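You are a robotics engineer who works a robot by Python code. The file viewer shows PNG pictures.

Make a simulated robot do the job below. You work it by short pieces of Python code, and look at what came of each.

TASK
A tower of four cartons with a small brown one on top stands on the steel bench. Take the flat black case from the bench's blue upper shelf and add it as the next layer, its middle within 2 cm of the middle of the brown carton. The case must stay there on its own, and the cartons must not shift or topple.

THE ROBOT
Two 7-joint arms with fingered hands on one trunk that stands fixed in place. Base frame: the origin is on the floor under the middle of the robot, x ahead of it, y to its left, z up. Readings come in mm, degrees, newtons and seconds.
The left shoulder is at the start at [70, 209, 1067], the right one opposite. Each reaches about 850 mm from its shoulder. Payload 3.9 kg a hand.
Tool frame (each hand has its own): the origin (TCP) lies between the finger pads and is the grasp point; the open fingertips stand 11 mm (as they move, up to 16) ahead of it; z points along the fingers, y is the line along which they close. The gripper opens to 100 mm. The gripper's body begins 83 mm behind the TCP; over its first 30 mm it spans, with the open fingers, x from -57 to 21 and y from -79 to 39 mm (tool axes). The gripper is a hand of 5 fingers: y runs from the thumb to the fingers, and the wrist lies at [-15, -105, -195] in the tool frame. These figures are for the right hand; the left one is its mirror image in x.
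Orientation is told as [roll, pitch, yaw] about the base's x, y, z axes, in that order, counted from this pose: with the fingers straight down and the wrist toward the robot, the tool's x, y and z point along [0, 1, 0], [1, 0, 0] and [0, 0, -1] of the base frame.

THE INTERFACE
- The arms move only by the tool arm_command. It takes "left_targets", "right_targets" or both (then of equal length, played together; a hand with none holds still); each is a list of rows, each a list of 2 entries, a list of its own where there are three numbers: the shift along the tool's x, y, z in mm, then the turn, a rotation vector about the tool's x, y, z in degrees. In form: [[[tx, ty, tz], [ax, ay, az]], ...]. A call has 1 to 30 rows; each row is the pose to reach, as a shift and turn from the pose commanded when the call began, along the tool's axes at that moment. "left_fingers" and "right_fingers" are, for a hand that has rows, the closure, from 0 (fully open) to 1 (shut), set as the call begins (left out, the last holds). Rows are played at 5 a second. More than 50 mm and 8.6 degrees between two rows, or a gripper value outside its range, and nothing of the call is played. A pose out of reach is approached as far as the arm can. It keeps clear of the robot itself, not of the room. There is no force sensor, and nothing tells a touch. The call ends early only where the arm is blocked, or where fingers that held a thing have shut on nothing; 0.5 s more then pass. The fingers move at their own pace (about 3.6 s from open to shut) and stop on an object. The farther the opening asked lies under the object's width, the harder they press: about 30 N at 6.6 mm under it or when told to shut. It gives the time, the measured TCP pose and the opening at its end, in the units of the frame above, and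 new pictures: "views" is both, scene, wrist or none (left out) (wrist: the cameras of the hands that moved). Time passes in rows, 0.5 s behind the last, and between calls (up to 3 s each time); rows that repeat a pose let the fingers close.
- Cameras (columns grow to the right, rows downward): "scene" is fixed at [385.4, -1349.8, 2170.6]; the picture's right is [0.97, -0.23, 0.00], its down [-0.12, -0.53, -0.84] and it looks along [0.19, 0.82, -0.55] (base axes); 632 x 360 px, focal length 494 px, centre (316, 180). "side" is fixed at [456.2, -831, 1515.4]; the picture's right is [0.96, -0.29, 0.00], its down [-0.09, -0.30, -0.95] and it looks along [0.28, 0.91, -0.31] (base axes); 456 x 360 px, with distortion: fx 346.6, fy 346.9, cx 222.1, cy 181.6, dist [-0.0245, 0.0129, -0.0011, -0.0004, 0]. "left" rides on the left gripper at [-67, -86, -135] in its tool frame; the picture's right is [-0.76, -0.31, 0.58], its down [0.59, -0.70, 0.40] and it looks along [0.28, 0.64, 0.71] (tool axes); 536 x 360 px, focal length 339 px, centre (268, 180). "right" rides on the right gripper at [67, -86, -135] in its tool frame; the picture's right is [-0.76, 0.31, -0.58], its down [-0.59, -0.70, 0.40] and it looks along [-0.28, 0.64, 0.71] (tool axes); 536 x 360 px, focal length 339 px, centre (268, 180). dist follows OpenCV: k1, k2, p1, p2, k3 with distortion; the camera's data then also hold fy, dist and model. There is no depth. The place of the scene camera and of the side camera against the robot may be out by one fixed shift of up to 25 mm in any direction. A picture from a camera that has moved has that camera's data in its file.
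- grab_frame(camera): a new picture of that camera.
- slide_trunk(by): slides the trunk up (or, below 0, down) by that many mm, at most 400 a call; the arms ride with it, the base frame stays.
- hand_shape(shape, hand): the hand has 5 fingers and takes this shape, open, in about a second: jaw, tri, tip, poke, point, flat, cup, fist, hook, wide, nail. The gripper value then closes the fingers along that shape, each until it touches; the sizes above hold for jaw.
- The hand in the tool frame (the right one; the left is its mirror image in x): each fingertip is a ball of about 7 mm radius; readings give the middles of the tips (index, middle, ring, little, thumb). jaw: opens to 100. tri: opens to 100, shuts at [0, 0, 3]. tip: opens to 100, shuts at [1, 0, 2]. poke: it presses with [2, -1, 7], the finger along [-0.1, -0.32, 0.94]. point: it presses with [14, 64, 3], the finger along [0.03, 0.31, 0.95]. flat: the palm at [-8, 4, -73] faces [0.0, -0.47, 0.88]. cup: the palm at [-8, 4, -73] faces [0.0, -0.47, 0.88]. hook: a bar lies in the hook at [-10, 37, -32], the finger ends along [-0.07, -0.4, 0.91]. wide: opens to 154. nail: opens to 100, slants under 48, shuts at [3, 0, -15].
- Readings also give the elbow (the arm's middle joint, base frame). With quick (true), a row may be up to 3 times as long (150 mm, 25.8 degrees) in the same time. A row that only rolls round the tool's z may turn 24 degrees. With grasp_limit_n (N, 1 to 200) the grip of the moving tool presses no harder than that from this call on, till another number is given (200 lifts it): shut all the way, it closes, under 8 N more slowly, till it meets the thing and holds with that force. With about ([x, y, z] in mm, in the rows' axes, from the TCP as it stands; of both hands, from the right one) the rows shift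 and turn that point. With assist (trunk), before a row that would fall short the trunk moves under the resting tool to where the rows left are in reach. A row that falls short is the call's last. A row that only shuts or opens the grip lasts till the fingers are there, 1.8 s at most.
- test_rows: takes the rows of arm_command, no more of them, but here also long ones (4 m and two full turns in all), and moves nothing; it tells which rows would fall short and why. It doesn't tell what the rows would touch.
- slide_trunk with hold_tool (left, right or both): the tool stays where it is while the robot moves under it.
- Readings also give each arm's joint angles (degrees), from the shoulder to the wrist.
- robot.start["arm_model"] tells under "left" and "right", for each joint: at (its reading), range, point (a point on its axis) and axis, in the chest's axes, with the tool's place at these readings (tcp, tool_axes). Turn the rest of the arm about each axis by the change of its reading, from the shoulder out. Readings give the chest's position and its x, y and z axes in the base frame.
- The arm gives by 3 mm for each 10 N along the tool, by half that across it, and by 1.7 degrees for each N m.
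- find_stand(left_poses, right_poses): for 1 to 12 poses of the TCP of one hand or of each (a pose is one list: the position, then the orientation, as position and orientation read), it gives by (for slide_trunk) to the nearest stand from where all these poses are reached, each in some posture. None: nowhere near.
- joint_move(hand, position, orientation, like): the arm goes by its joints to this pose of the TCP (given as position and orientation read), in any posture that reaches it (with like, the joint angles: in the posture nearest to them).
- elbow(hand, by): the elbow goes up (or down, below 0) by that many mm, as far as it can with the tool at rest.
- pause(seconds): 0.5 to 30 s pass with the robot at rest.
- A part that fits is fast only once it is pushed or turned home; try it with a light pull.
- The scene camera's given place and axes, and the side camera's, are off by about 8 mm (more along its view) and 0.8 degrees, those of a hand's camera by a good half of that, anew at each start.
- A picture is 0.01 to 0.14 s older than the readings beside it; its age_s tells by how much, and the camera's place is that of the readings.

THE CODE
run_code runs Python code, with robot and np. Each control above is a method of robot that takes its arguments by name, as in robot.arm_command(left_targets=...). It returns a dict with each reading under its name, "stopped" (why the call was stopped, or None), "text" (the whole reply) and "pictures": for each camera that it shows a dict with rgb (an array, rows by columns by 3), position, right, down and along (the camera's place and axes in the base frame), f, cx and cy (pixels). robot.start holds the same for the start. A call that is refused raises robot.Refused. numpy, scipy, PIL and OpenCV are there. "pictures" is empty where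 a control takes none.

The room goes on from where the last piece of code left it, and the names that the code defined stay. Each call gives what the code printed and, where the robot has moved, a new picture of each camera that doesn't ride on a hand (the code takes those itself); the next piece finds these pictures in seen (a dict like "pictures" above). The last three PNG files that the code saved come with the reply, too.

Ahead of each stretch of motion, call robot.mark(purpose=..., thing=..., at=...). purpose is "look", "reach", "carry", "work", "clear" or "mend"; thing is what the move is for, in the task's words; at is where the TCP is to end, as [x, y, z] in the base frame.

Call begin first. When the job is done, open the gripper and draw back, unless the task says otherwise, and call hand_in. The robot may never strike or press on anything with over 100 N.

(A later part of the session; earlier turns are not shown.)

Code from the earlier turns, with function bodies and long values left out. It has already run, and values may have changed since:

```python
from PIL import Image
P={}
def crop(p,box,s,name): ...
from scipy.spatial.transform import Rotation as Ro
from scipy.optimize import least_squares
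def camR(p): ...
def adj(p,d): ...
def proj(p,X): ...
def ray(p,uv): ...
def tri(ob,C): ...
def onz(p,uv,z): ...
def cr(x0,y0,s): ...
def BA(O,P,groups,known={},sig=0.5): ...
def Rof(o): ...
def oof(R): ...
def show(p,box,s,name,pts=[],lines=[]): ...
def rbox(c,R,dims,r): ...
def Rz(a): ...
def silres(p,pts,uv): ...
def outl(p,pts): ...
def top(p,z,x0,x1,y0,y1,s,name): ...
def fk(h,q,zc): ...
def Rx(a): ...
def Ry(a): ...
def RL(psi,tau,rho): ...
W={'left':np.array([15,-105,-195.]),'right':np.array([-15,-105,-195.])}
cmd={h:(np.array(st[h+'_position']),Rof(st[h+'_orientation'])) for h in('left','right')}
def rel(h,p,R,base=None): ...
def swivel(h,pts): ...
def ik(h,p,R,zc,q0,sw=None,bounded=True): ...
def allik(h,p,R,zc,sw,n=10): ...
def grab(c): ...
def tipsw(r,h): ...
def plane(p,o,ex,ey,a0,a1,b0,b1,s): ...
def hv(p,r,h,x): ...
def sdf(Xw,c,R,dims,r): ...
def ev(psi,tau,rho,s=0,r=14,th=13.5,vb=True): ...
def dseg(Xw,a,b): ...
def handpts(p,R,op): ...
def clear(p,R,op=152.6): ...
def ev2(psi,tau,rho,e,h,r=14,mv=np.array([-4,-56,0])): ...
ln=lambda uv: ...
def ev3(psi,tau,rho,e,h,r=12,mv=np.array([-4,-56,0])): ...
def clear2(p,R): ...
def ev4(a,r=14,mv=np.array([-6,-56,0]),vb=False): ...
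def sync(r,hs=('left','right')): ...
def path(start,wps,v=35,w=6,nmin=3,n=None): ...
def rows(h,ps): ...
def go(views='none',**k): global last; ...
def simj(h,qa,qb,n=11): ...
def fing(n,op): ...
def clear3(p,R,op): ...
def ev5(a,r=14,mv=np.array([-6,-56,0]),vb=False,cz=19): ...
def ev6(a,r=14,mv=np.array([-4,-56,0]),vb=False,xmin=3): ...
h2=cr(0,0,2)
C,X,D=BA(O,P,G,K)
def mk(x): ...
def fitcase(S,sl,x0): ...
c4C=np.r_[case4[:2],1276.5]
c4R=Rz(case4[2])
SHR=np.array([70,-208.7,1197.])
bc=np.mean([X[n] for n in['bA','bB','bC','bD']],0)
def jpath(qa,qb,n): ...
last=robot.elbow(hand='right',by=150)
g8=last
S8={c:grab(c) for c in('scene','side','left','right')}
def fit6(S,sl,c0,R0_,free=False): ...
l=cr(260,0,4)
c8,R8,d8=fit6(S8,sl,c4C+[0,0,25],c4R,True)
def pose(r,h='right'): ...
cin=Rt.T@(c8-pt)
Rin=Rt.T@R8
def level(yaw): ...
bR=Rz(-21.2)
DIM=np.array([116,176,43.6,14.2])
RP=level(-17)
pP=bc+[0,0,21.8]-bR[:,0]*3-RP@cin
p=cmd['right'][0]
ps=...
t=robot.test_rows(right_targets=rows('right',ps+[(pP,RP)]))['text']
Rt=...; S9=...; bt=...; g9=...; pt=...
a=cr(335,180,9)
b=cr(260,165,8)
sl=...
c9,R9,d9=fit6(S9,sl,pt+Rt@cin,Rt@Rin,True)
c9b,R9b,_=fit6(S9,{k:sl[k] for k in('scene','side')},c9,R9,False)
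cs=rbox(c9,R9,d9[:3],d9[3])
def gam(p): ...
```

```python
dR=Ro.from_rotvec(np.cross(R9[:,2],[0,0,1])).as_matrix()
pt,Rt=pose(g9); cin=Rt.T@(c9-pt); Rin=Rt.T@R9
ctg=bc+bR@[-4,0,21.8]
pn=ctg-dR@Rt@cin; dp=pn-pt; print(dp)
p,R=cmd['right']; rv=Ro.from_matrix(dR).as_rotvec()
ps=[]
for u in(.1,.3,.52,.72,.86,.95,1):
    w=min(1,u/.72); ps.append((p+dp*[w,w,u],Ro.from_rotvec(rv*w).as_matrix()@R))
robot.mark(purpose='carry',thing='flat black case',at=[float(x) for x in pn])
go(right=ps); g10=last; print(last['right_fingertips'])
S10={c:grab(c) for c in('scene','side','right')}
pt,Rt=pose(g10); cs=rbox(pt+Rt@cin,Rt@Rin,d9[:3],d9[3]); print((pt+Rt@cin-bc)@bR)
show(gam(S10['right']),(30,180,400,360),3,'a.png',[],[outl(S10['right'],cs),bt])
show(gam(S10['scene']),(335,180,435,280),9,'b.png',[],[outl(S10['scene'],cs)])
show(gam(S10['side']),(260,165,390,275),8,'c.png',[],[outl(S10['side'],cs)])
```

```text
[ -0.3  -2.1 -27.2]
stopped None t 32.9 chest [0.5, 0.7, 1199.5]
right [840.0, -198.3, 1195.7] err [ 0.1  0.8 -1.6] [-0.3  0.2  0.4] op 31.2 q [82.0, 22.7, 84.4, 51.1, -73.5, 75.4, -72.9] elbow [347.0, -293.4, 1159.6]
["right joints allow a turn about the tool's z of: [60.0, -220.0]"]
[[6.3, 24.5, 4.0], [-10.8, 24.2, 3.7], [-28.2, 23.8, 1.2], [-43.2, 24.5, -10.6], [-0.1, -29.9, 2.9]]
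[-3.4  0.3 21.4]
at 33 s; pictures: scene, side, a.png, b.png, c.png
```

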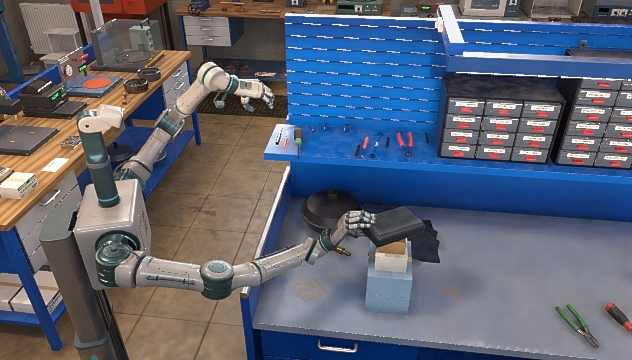

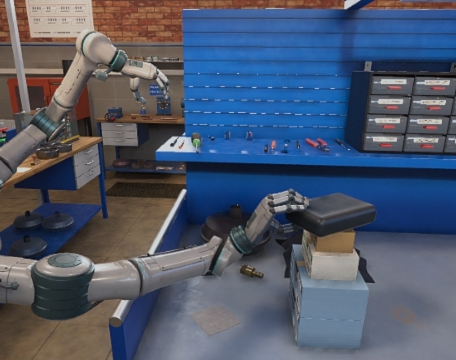

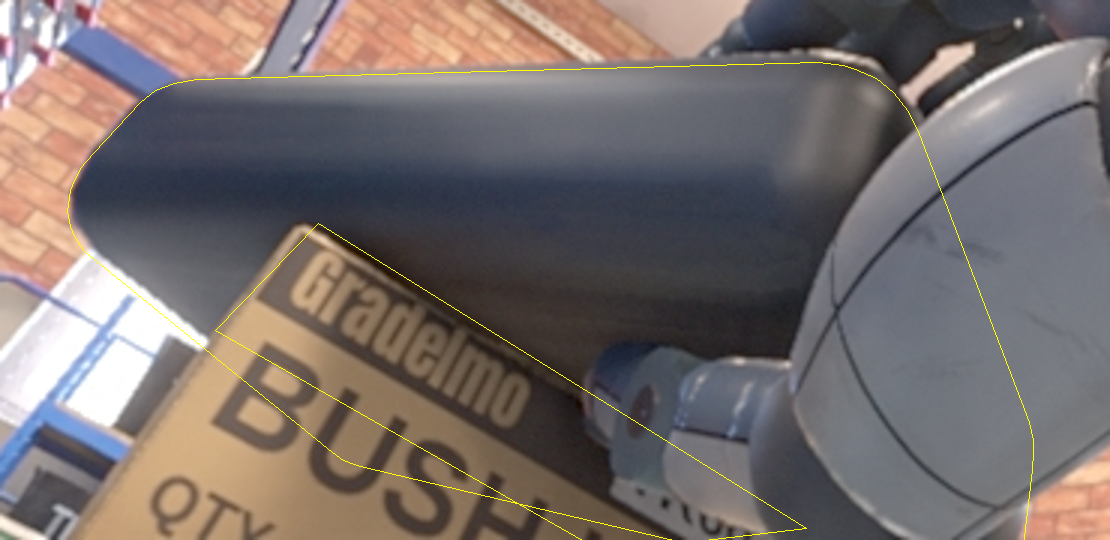

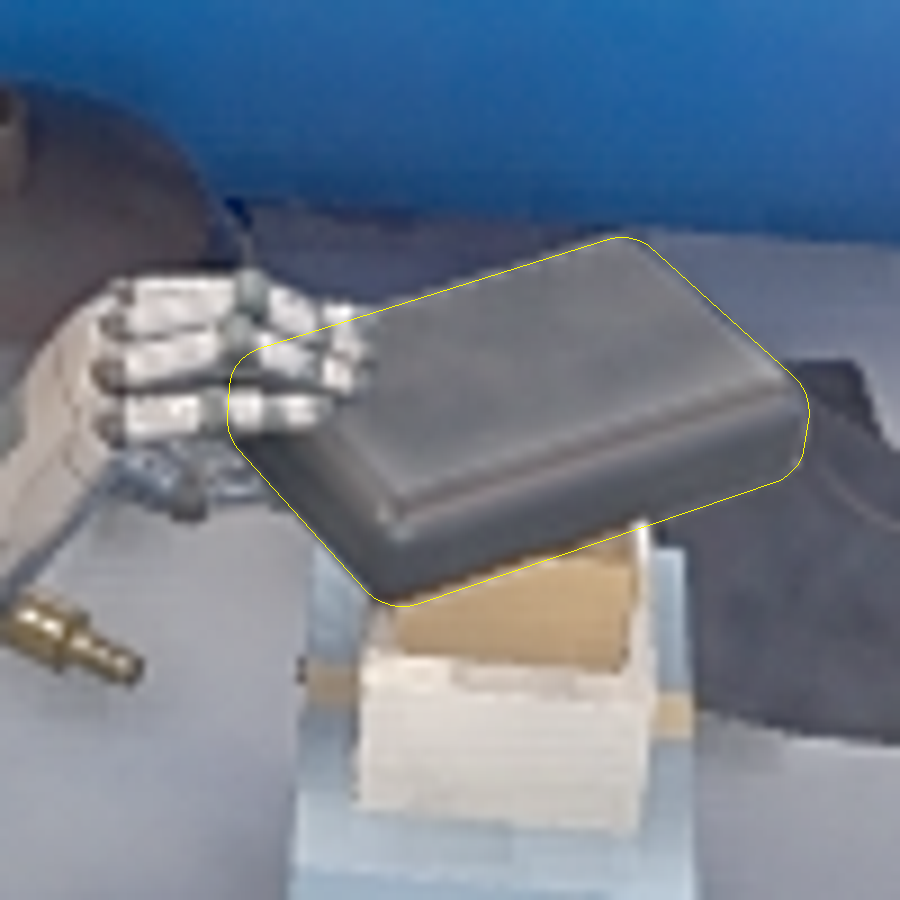

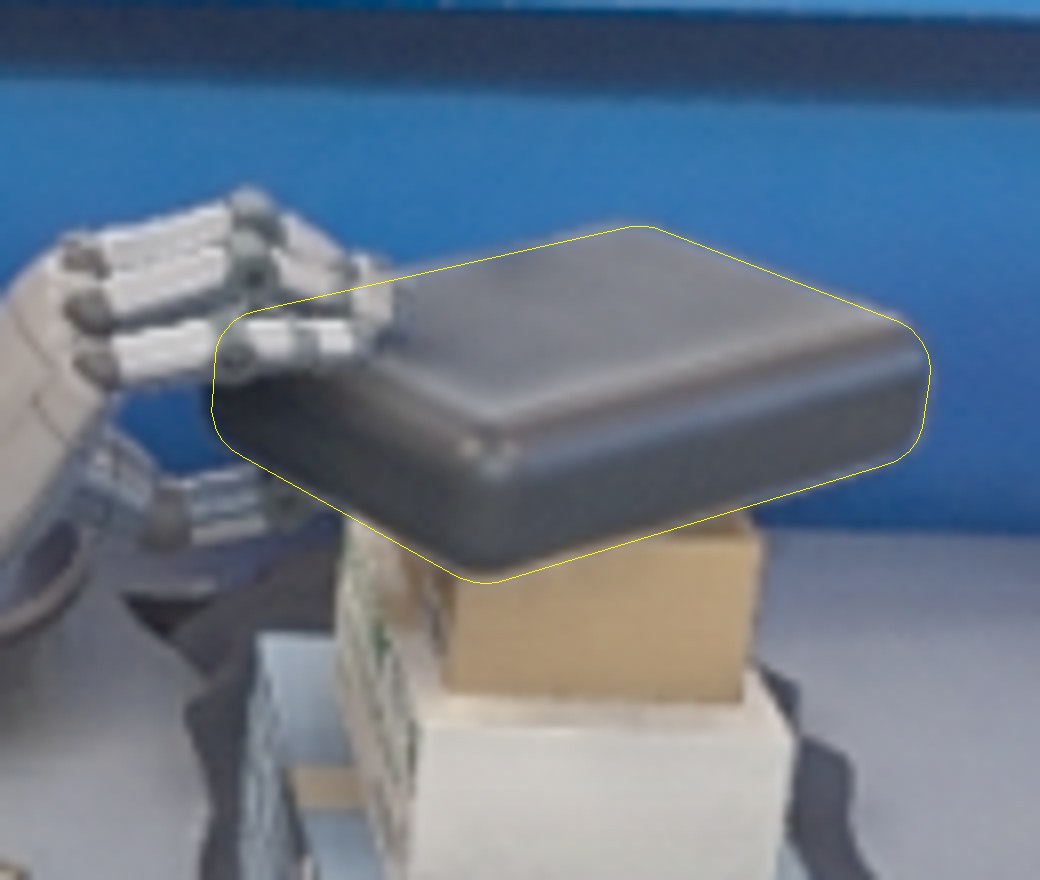

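```python
p,R=cmd['right']; p=p+[0,0,-1.5]
go(right=[(p,R)])
robot.mark(purpose='clear',thing='flat black case',at=[690,-175,1260])
go(right=[(p,R)],right_fingers=0.18); print(last['right_fingertips'])
S11={c:grab(c) for c in('scene','side','right')}
show(gam(S11['right']),(0,0,536,360),2,'a.png',[],[outl(S11['right'],cs),bt])
show(gam(S11['scene']),(335,180,435,280),9,'b.png',[],[outl(S11['scene'],cs)])
show(gam(S11['side']),(260,165,390,275),8,'c.png',[],[outl(S11['side'],cs)])
```

```text
stopped None t 33.5 chest [0.3, 0.7, 1199.5]
right [839.9, -198.4, 1194.0] err [-0.   0.7 -1.8] [-0.2  0.1  0.2] op 31.0 q [81.9, 22.6, 84.3, 50.8, -73.6, 75.6, -72.7] elbow [343.4, -293.6, 1157.5]
["right joints allow a turn about the tool's z of: [60.0, -220.0]"]
stopped None t 35.4 chest [0.2, 1.2, 1198.2]
right [840.5, -198.9, 1193.4] err [ 0.6  0.2 -2.4] [-0.2  0.1  0.1] op 83.1 q [81.8, 22.2, 84.1, 50.0, -73.6, 75.4, -72.1] elbow [342.5, -289.8, 1155.7]
["right joints allow a turn about the tool's z of: [60.0, -220.0]"]
[[6.5, 48.4, 1.5], [-11.4, 47.7, 3.8], [-28.2, 48.3, -0.4], [-43.0, 47.9, -17.4], [0.3, -49.1, 2.9]]
at 35 s; pictures: scene, side, a.png, b.png, c.png
```

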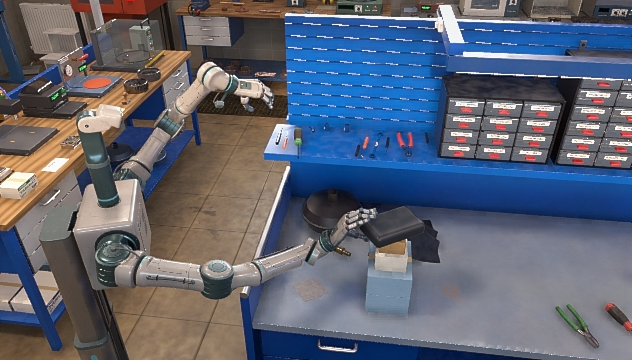

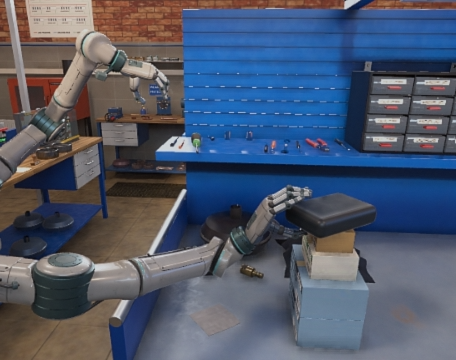

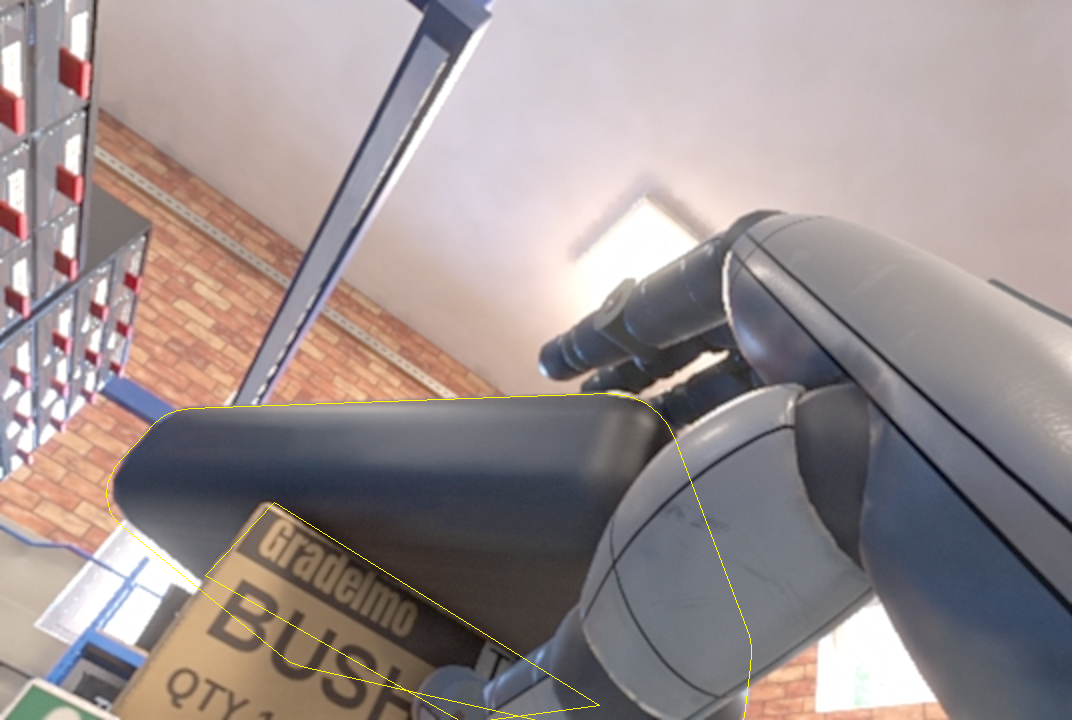

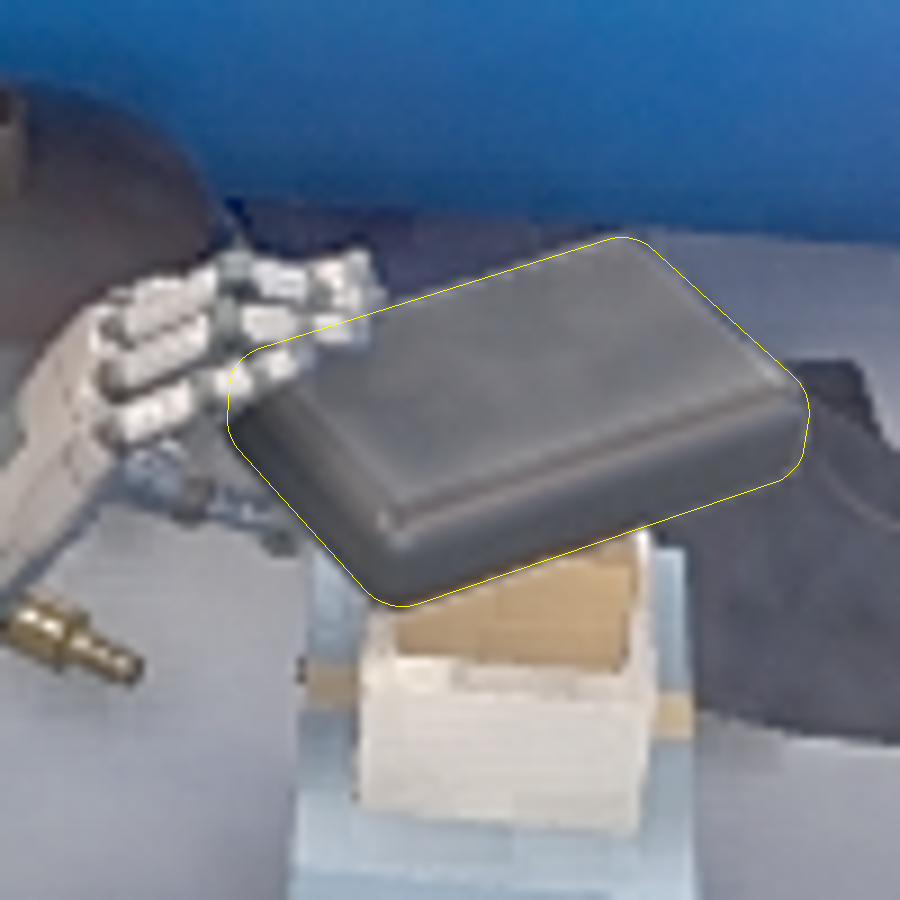

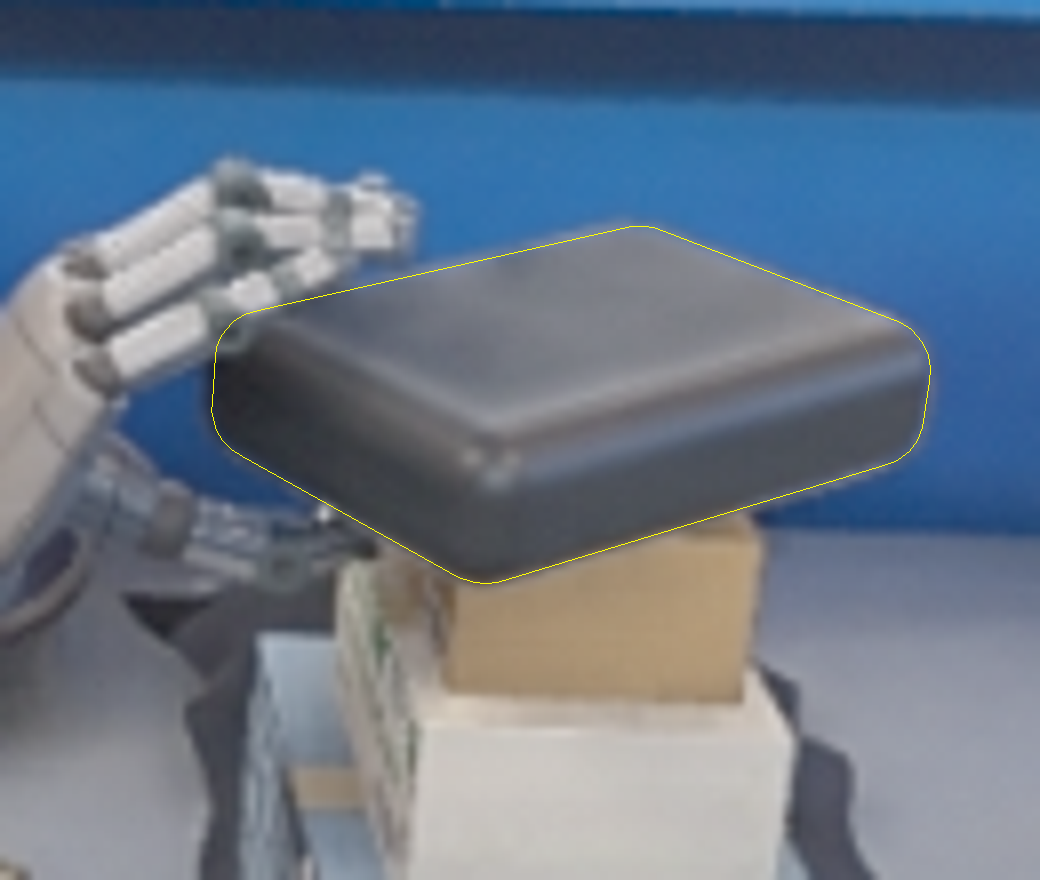

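```python
p,R=cmd['right']; bk=-R[:,2].copy(); bk[2]=0; bk/=np.linalg.norm(bk)
end=p+bk*150+[0,-10,55]
ps=path(cmd['right'],[(p+bk*45+[0,0,3],R),(p+bk*85+[0,0,10],R),(end,R)],v=22)
t=robot.test_rows(right_targets=rows('right',ps))['text']; print(t[:60])
if t.startswith('every'):
    robot.mark(purpose='clear',thing='flat black case',at=[float(x) for x in end])
    go(right=ps,right_fingers=0.0)
S12={c:grab(c) for c in('scene','side','right','left')}
def pair(c,box,s): return np.hstack([np.array(Image.fromarray(q['rgb']).crop(box).resize(((box[2]-box[0])*s,(box[3]-box[1])*s),Image.BICUBIC)) for q in(P[c],S12[c])])
Image.fromarray(pair('side',(150,115,390,360),3)).save('a.png')
show(gam(S12['scene']),(335,180,435,280),9,'b.png',[X[n] for n in('bD_','wD','wC','wD_','uD','uC')])
show(gam(S12['side']),(260,165,390,295),8,'c.png',[X[n] for n in('bC','bD_','wD','wC','wD_','uD','uC')])
```

```text
every row is in reach
right fingertips at the last pose, as 
stopped None t 38.1 chest [-0.2, 0.1, 1197.6]
right [696.3, -164.5, 1250.1] err [-0.2  0.8 -0.7] [-0.2  0.1  0.3] op 100.0 q [85.3, 44.3, 87.0, 100.5, -72.9, 94.9, -105.2] elbow [296.2, -389.4, 1175.6]
["right joints allow a turn about the tool's z of: [300.0, -150.0]"]
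at 38 s; pictures: scene, side, a.png, b.png, c.png
```

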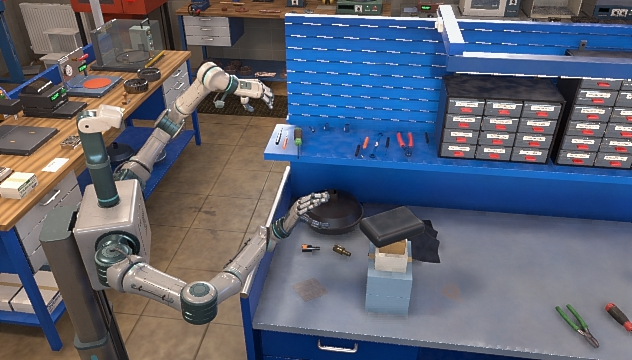

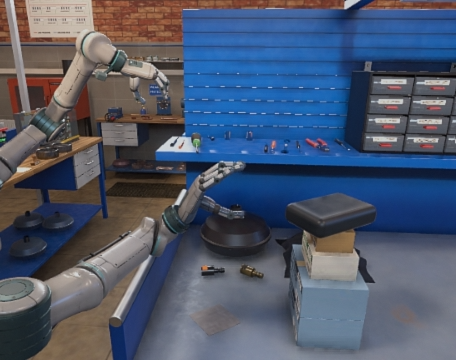

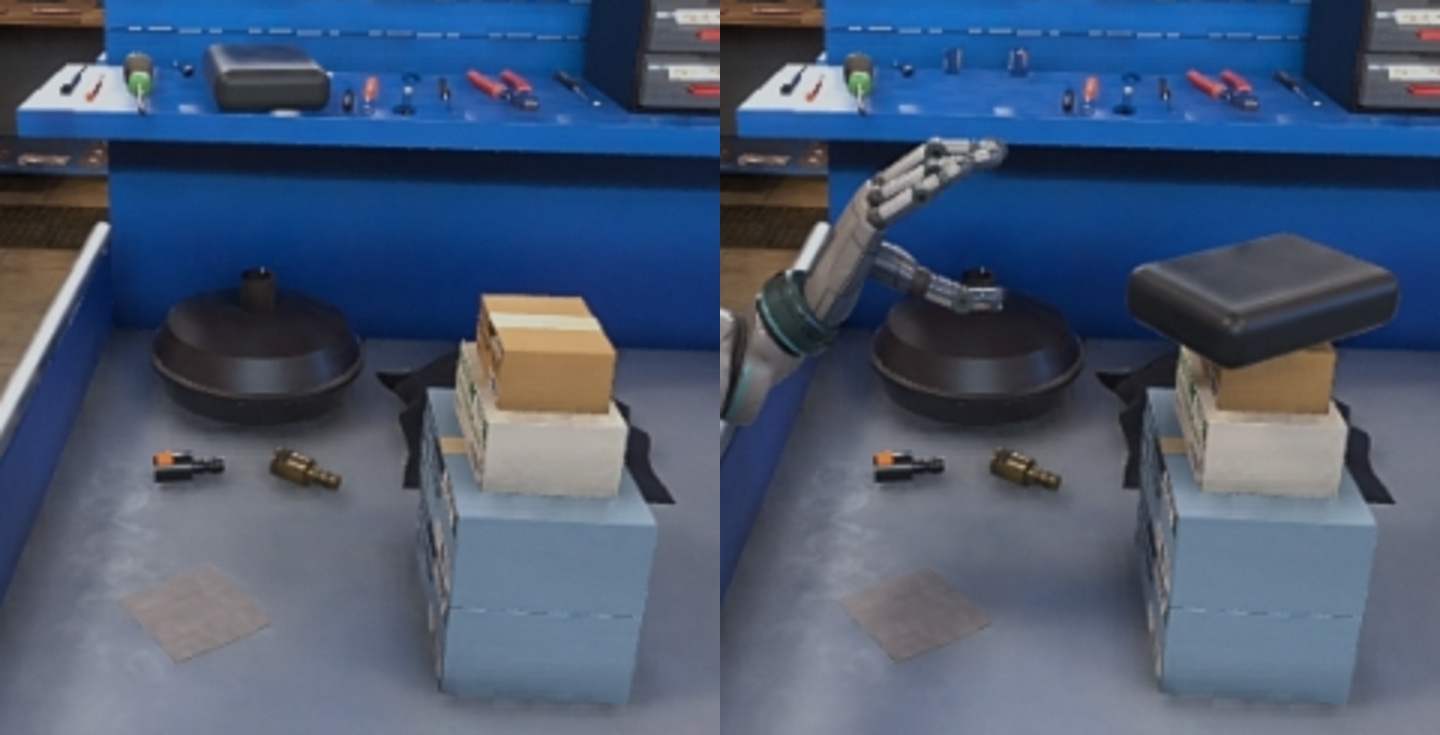

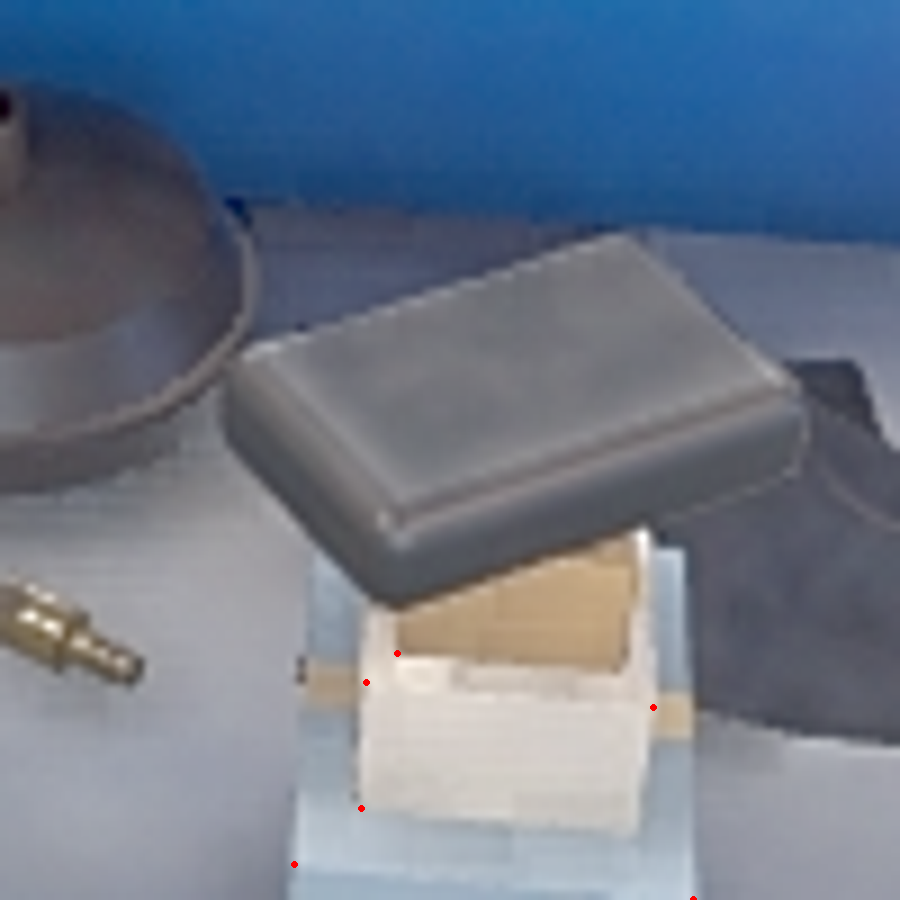

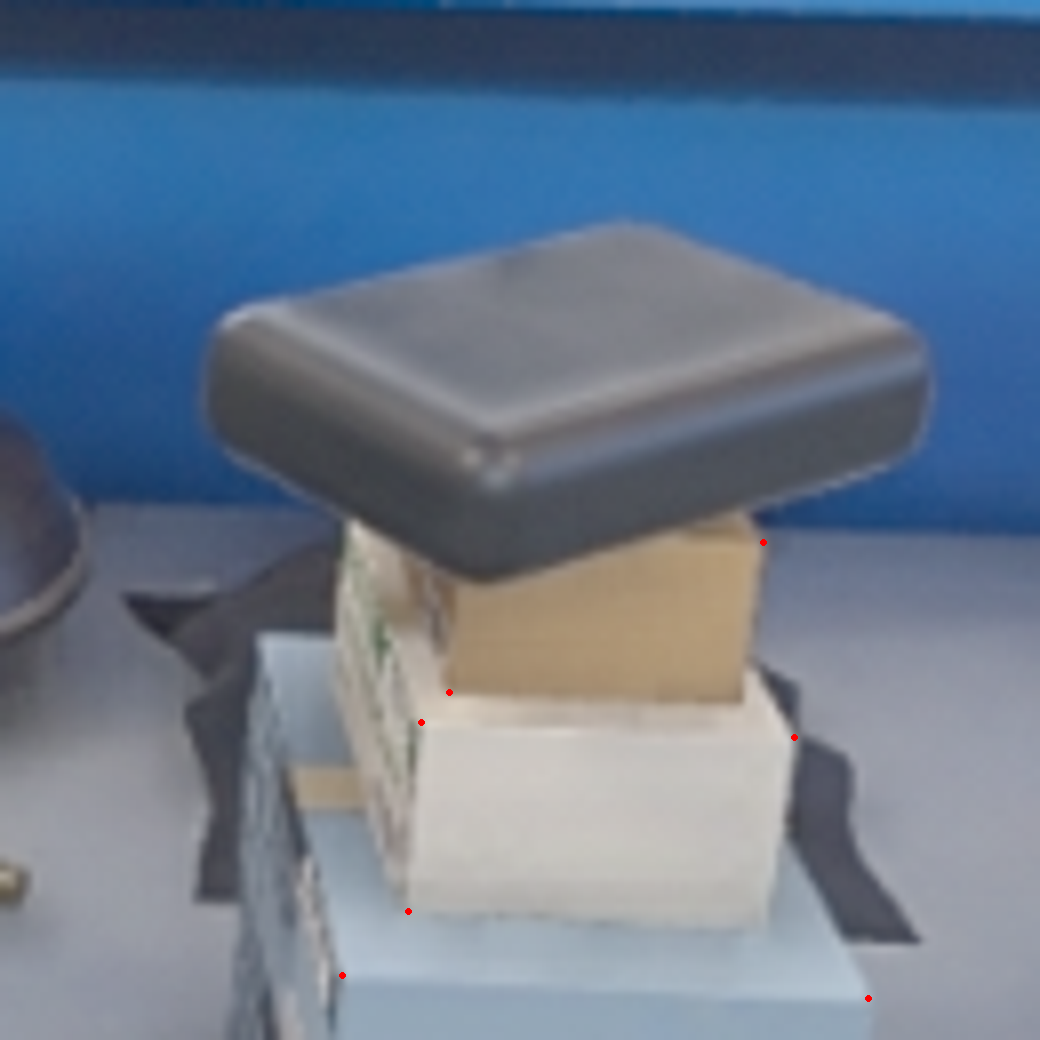

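```python
sl={'scene':[a(*q) for q in[(222,400),(245,350),(430,293),(615,234),(650,248),(730,322),(805,395),(800,465),(700,508),(520,570),(395,608),(310,535),(232,445)]],
'side':[b(*q) for q in[(203,390),(222,320),(400,272),(620,222),(680,232),(800,280),(915,327),(934,385),(915,450),(800,493),(600,553),(485,583),(350,520),(225,448)]]}
cf,Rf,df=fit6(S12,sl,ctg,Rt@Rin,True); print('offset',(cf-bc)@bR,np.linalg.norm((cf-bc)[:2]))
```

```text
c [ 892.8 -217.6 1192.8] rpy [  0.3  -0.4 -78.4] dims [116.7 176.2  43.5  13.9] res [ 0.  -0.2 -0.2  0.1 -0.2 -0.1  0.   0.1 -0.2 -0.  -0.2 -0.1 -0.1  0.2 -0.   0.1  0.2  0.1 -0.1 -0.   0.1  0.   0.2  0.2 -0.2  0.   0.1  0.2  0.1 -0.  -0.1]
offset [-5.  -2.3 23.2] 5.53404670927523
at 38 s; pictures: none, as the robot has not moved
```

Request:
hand_in()

```text
Handed in.
```

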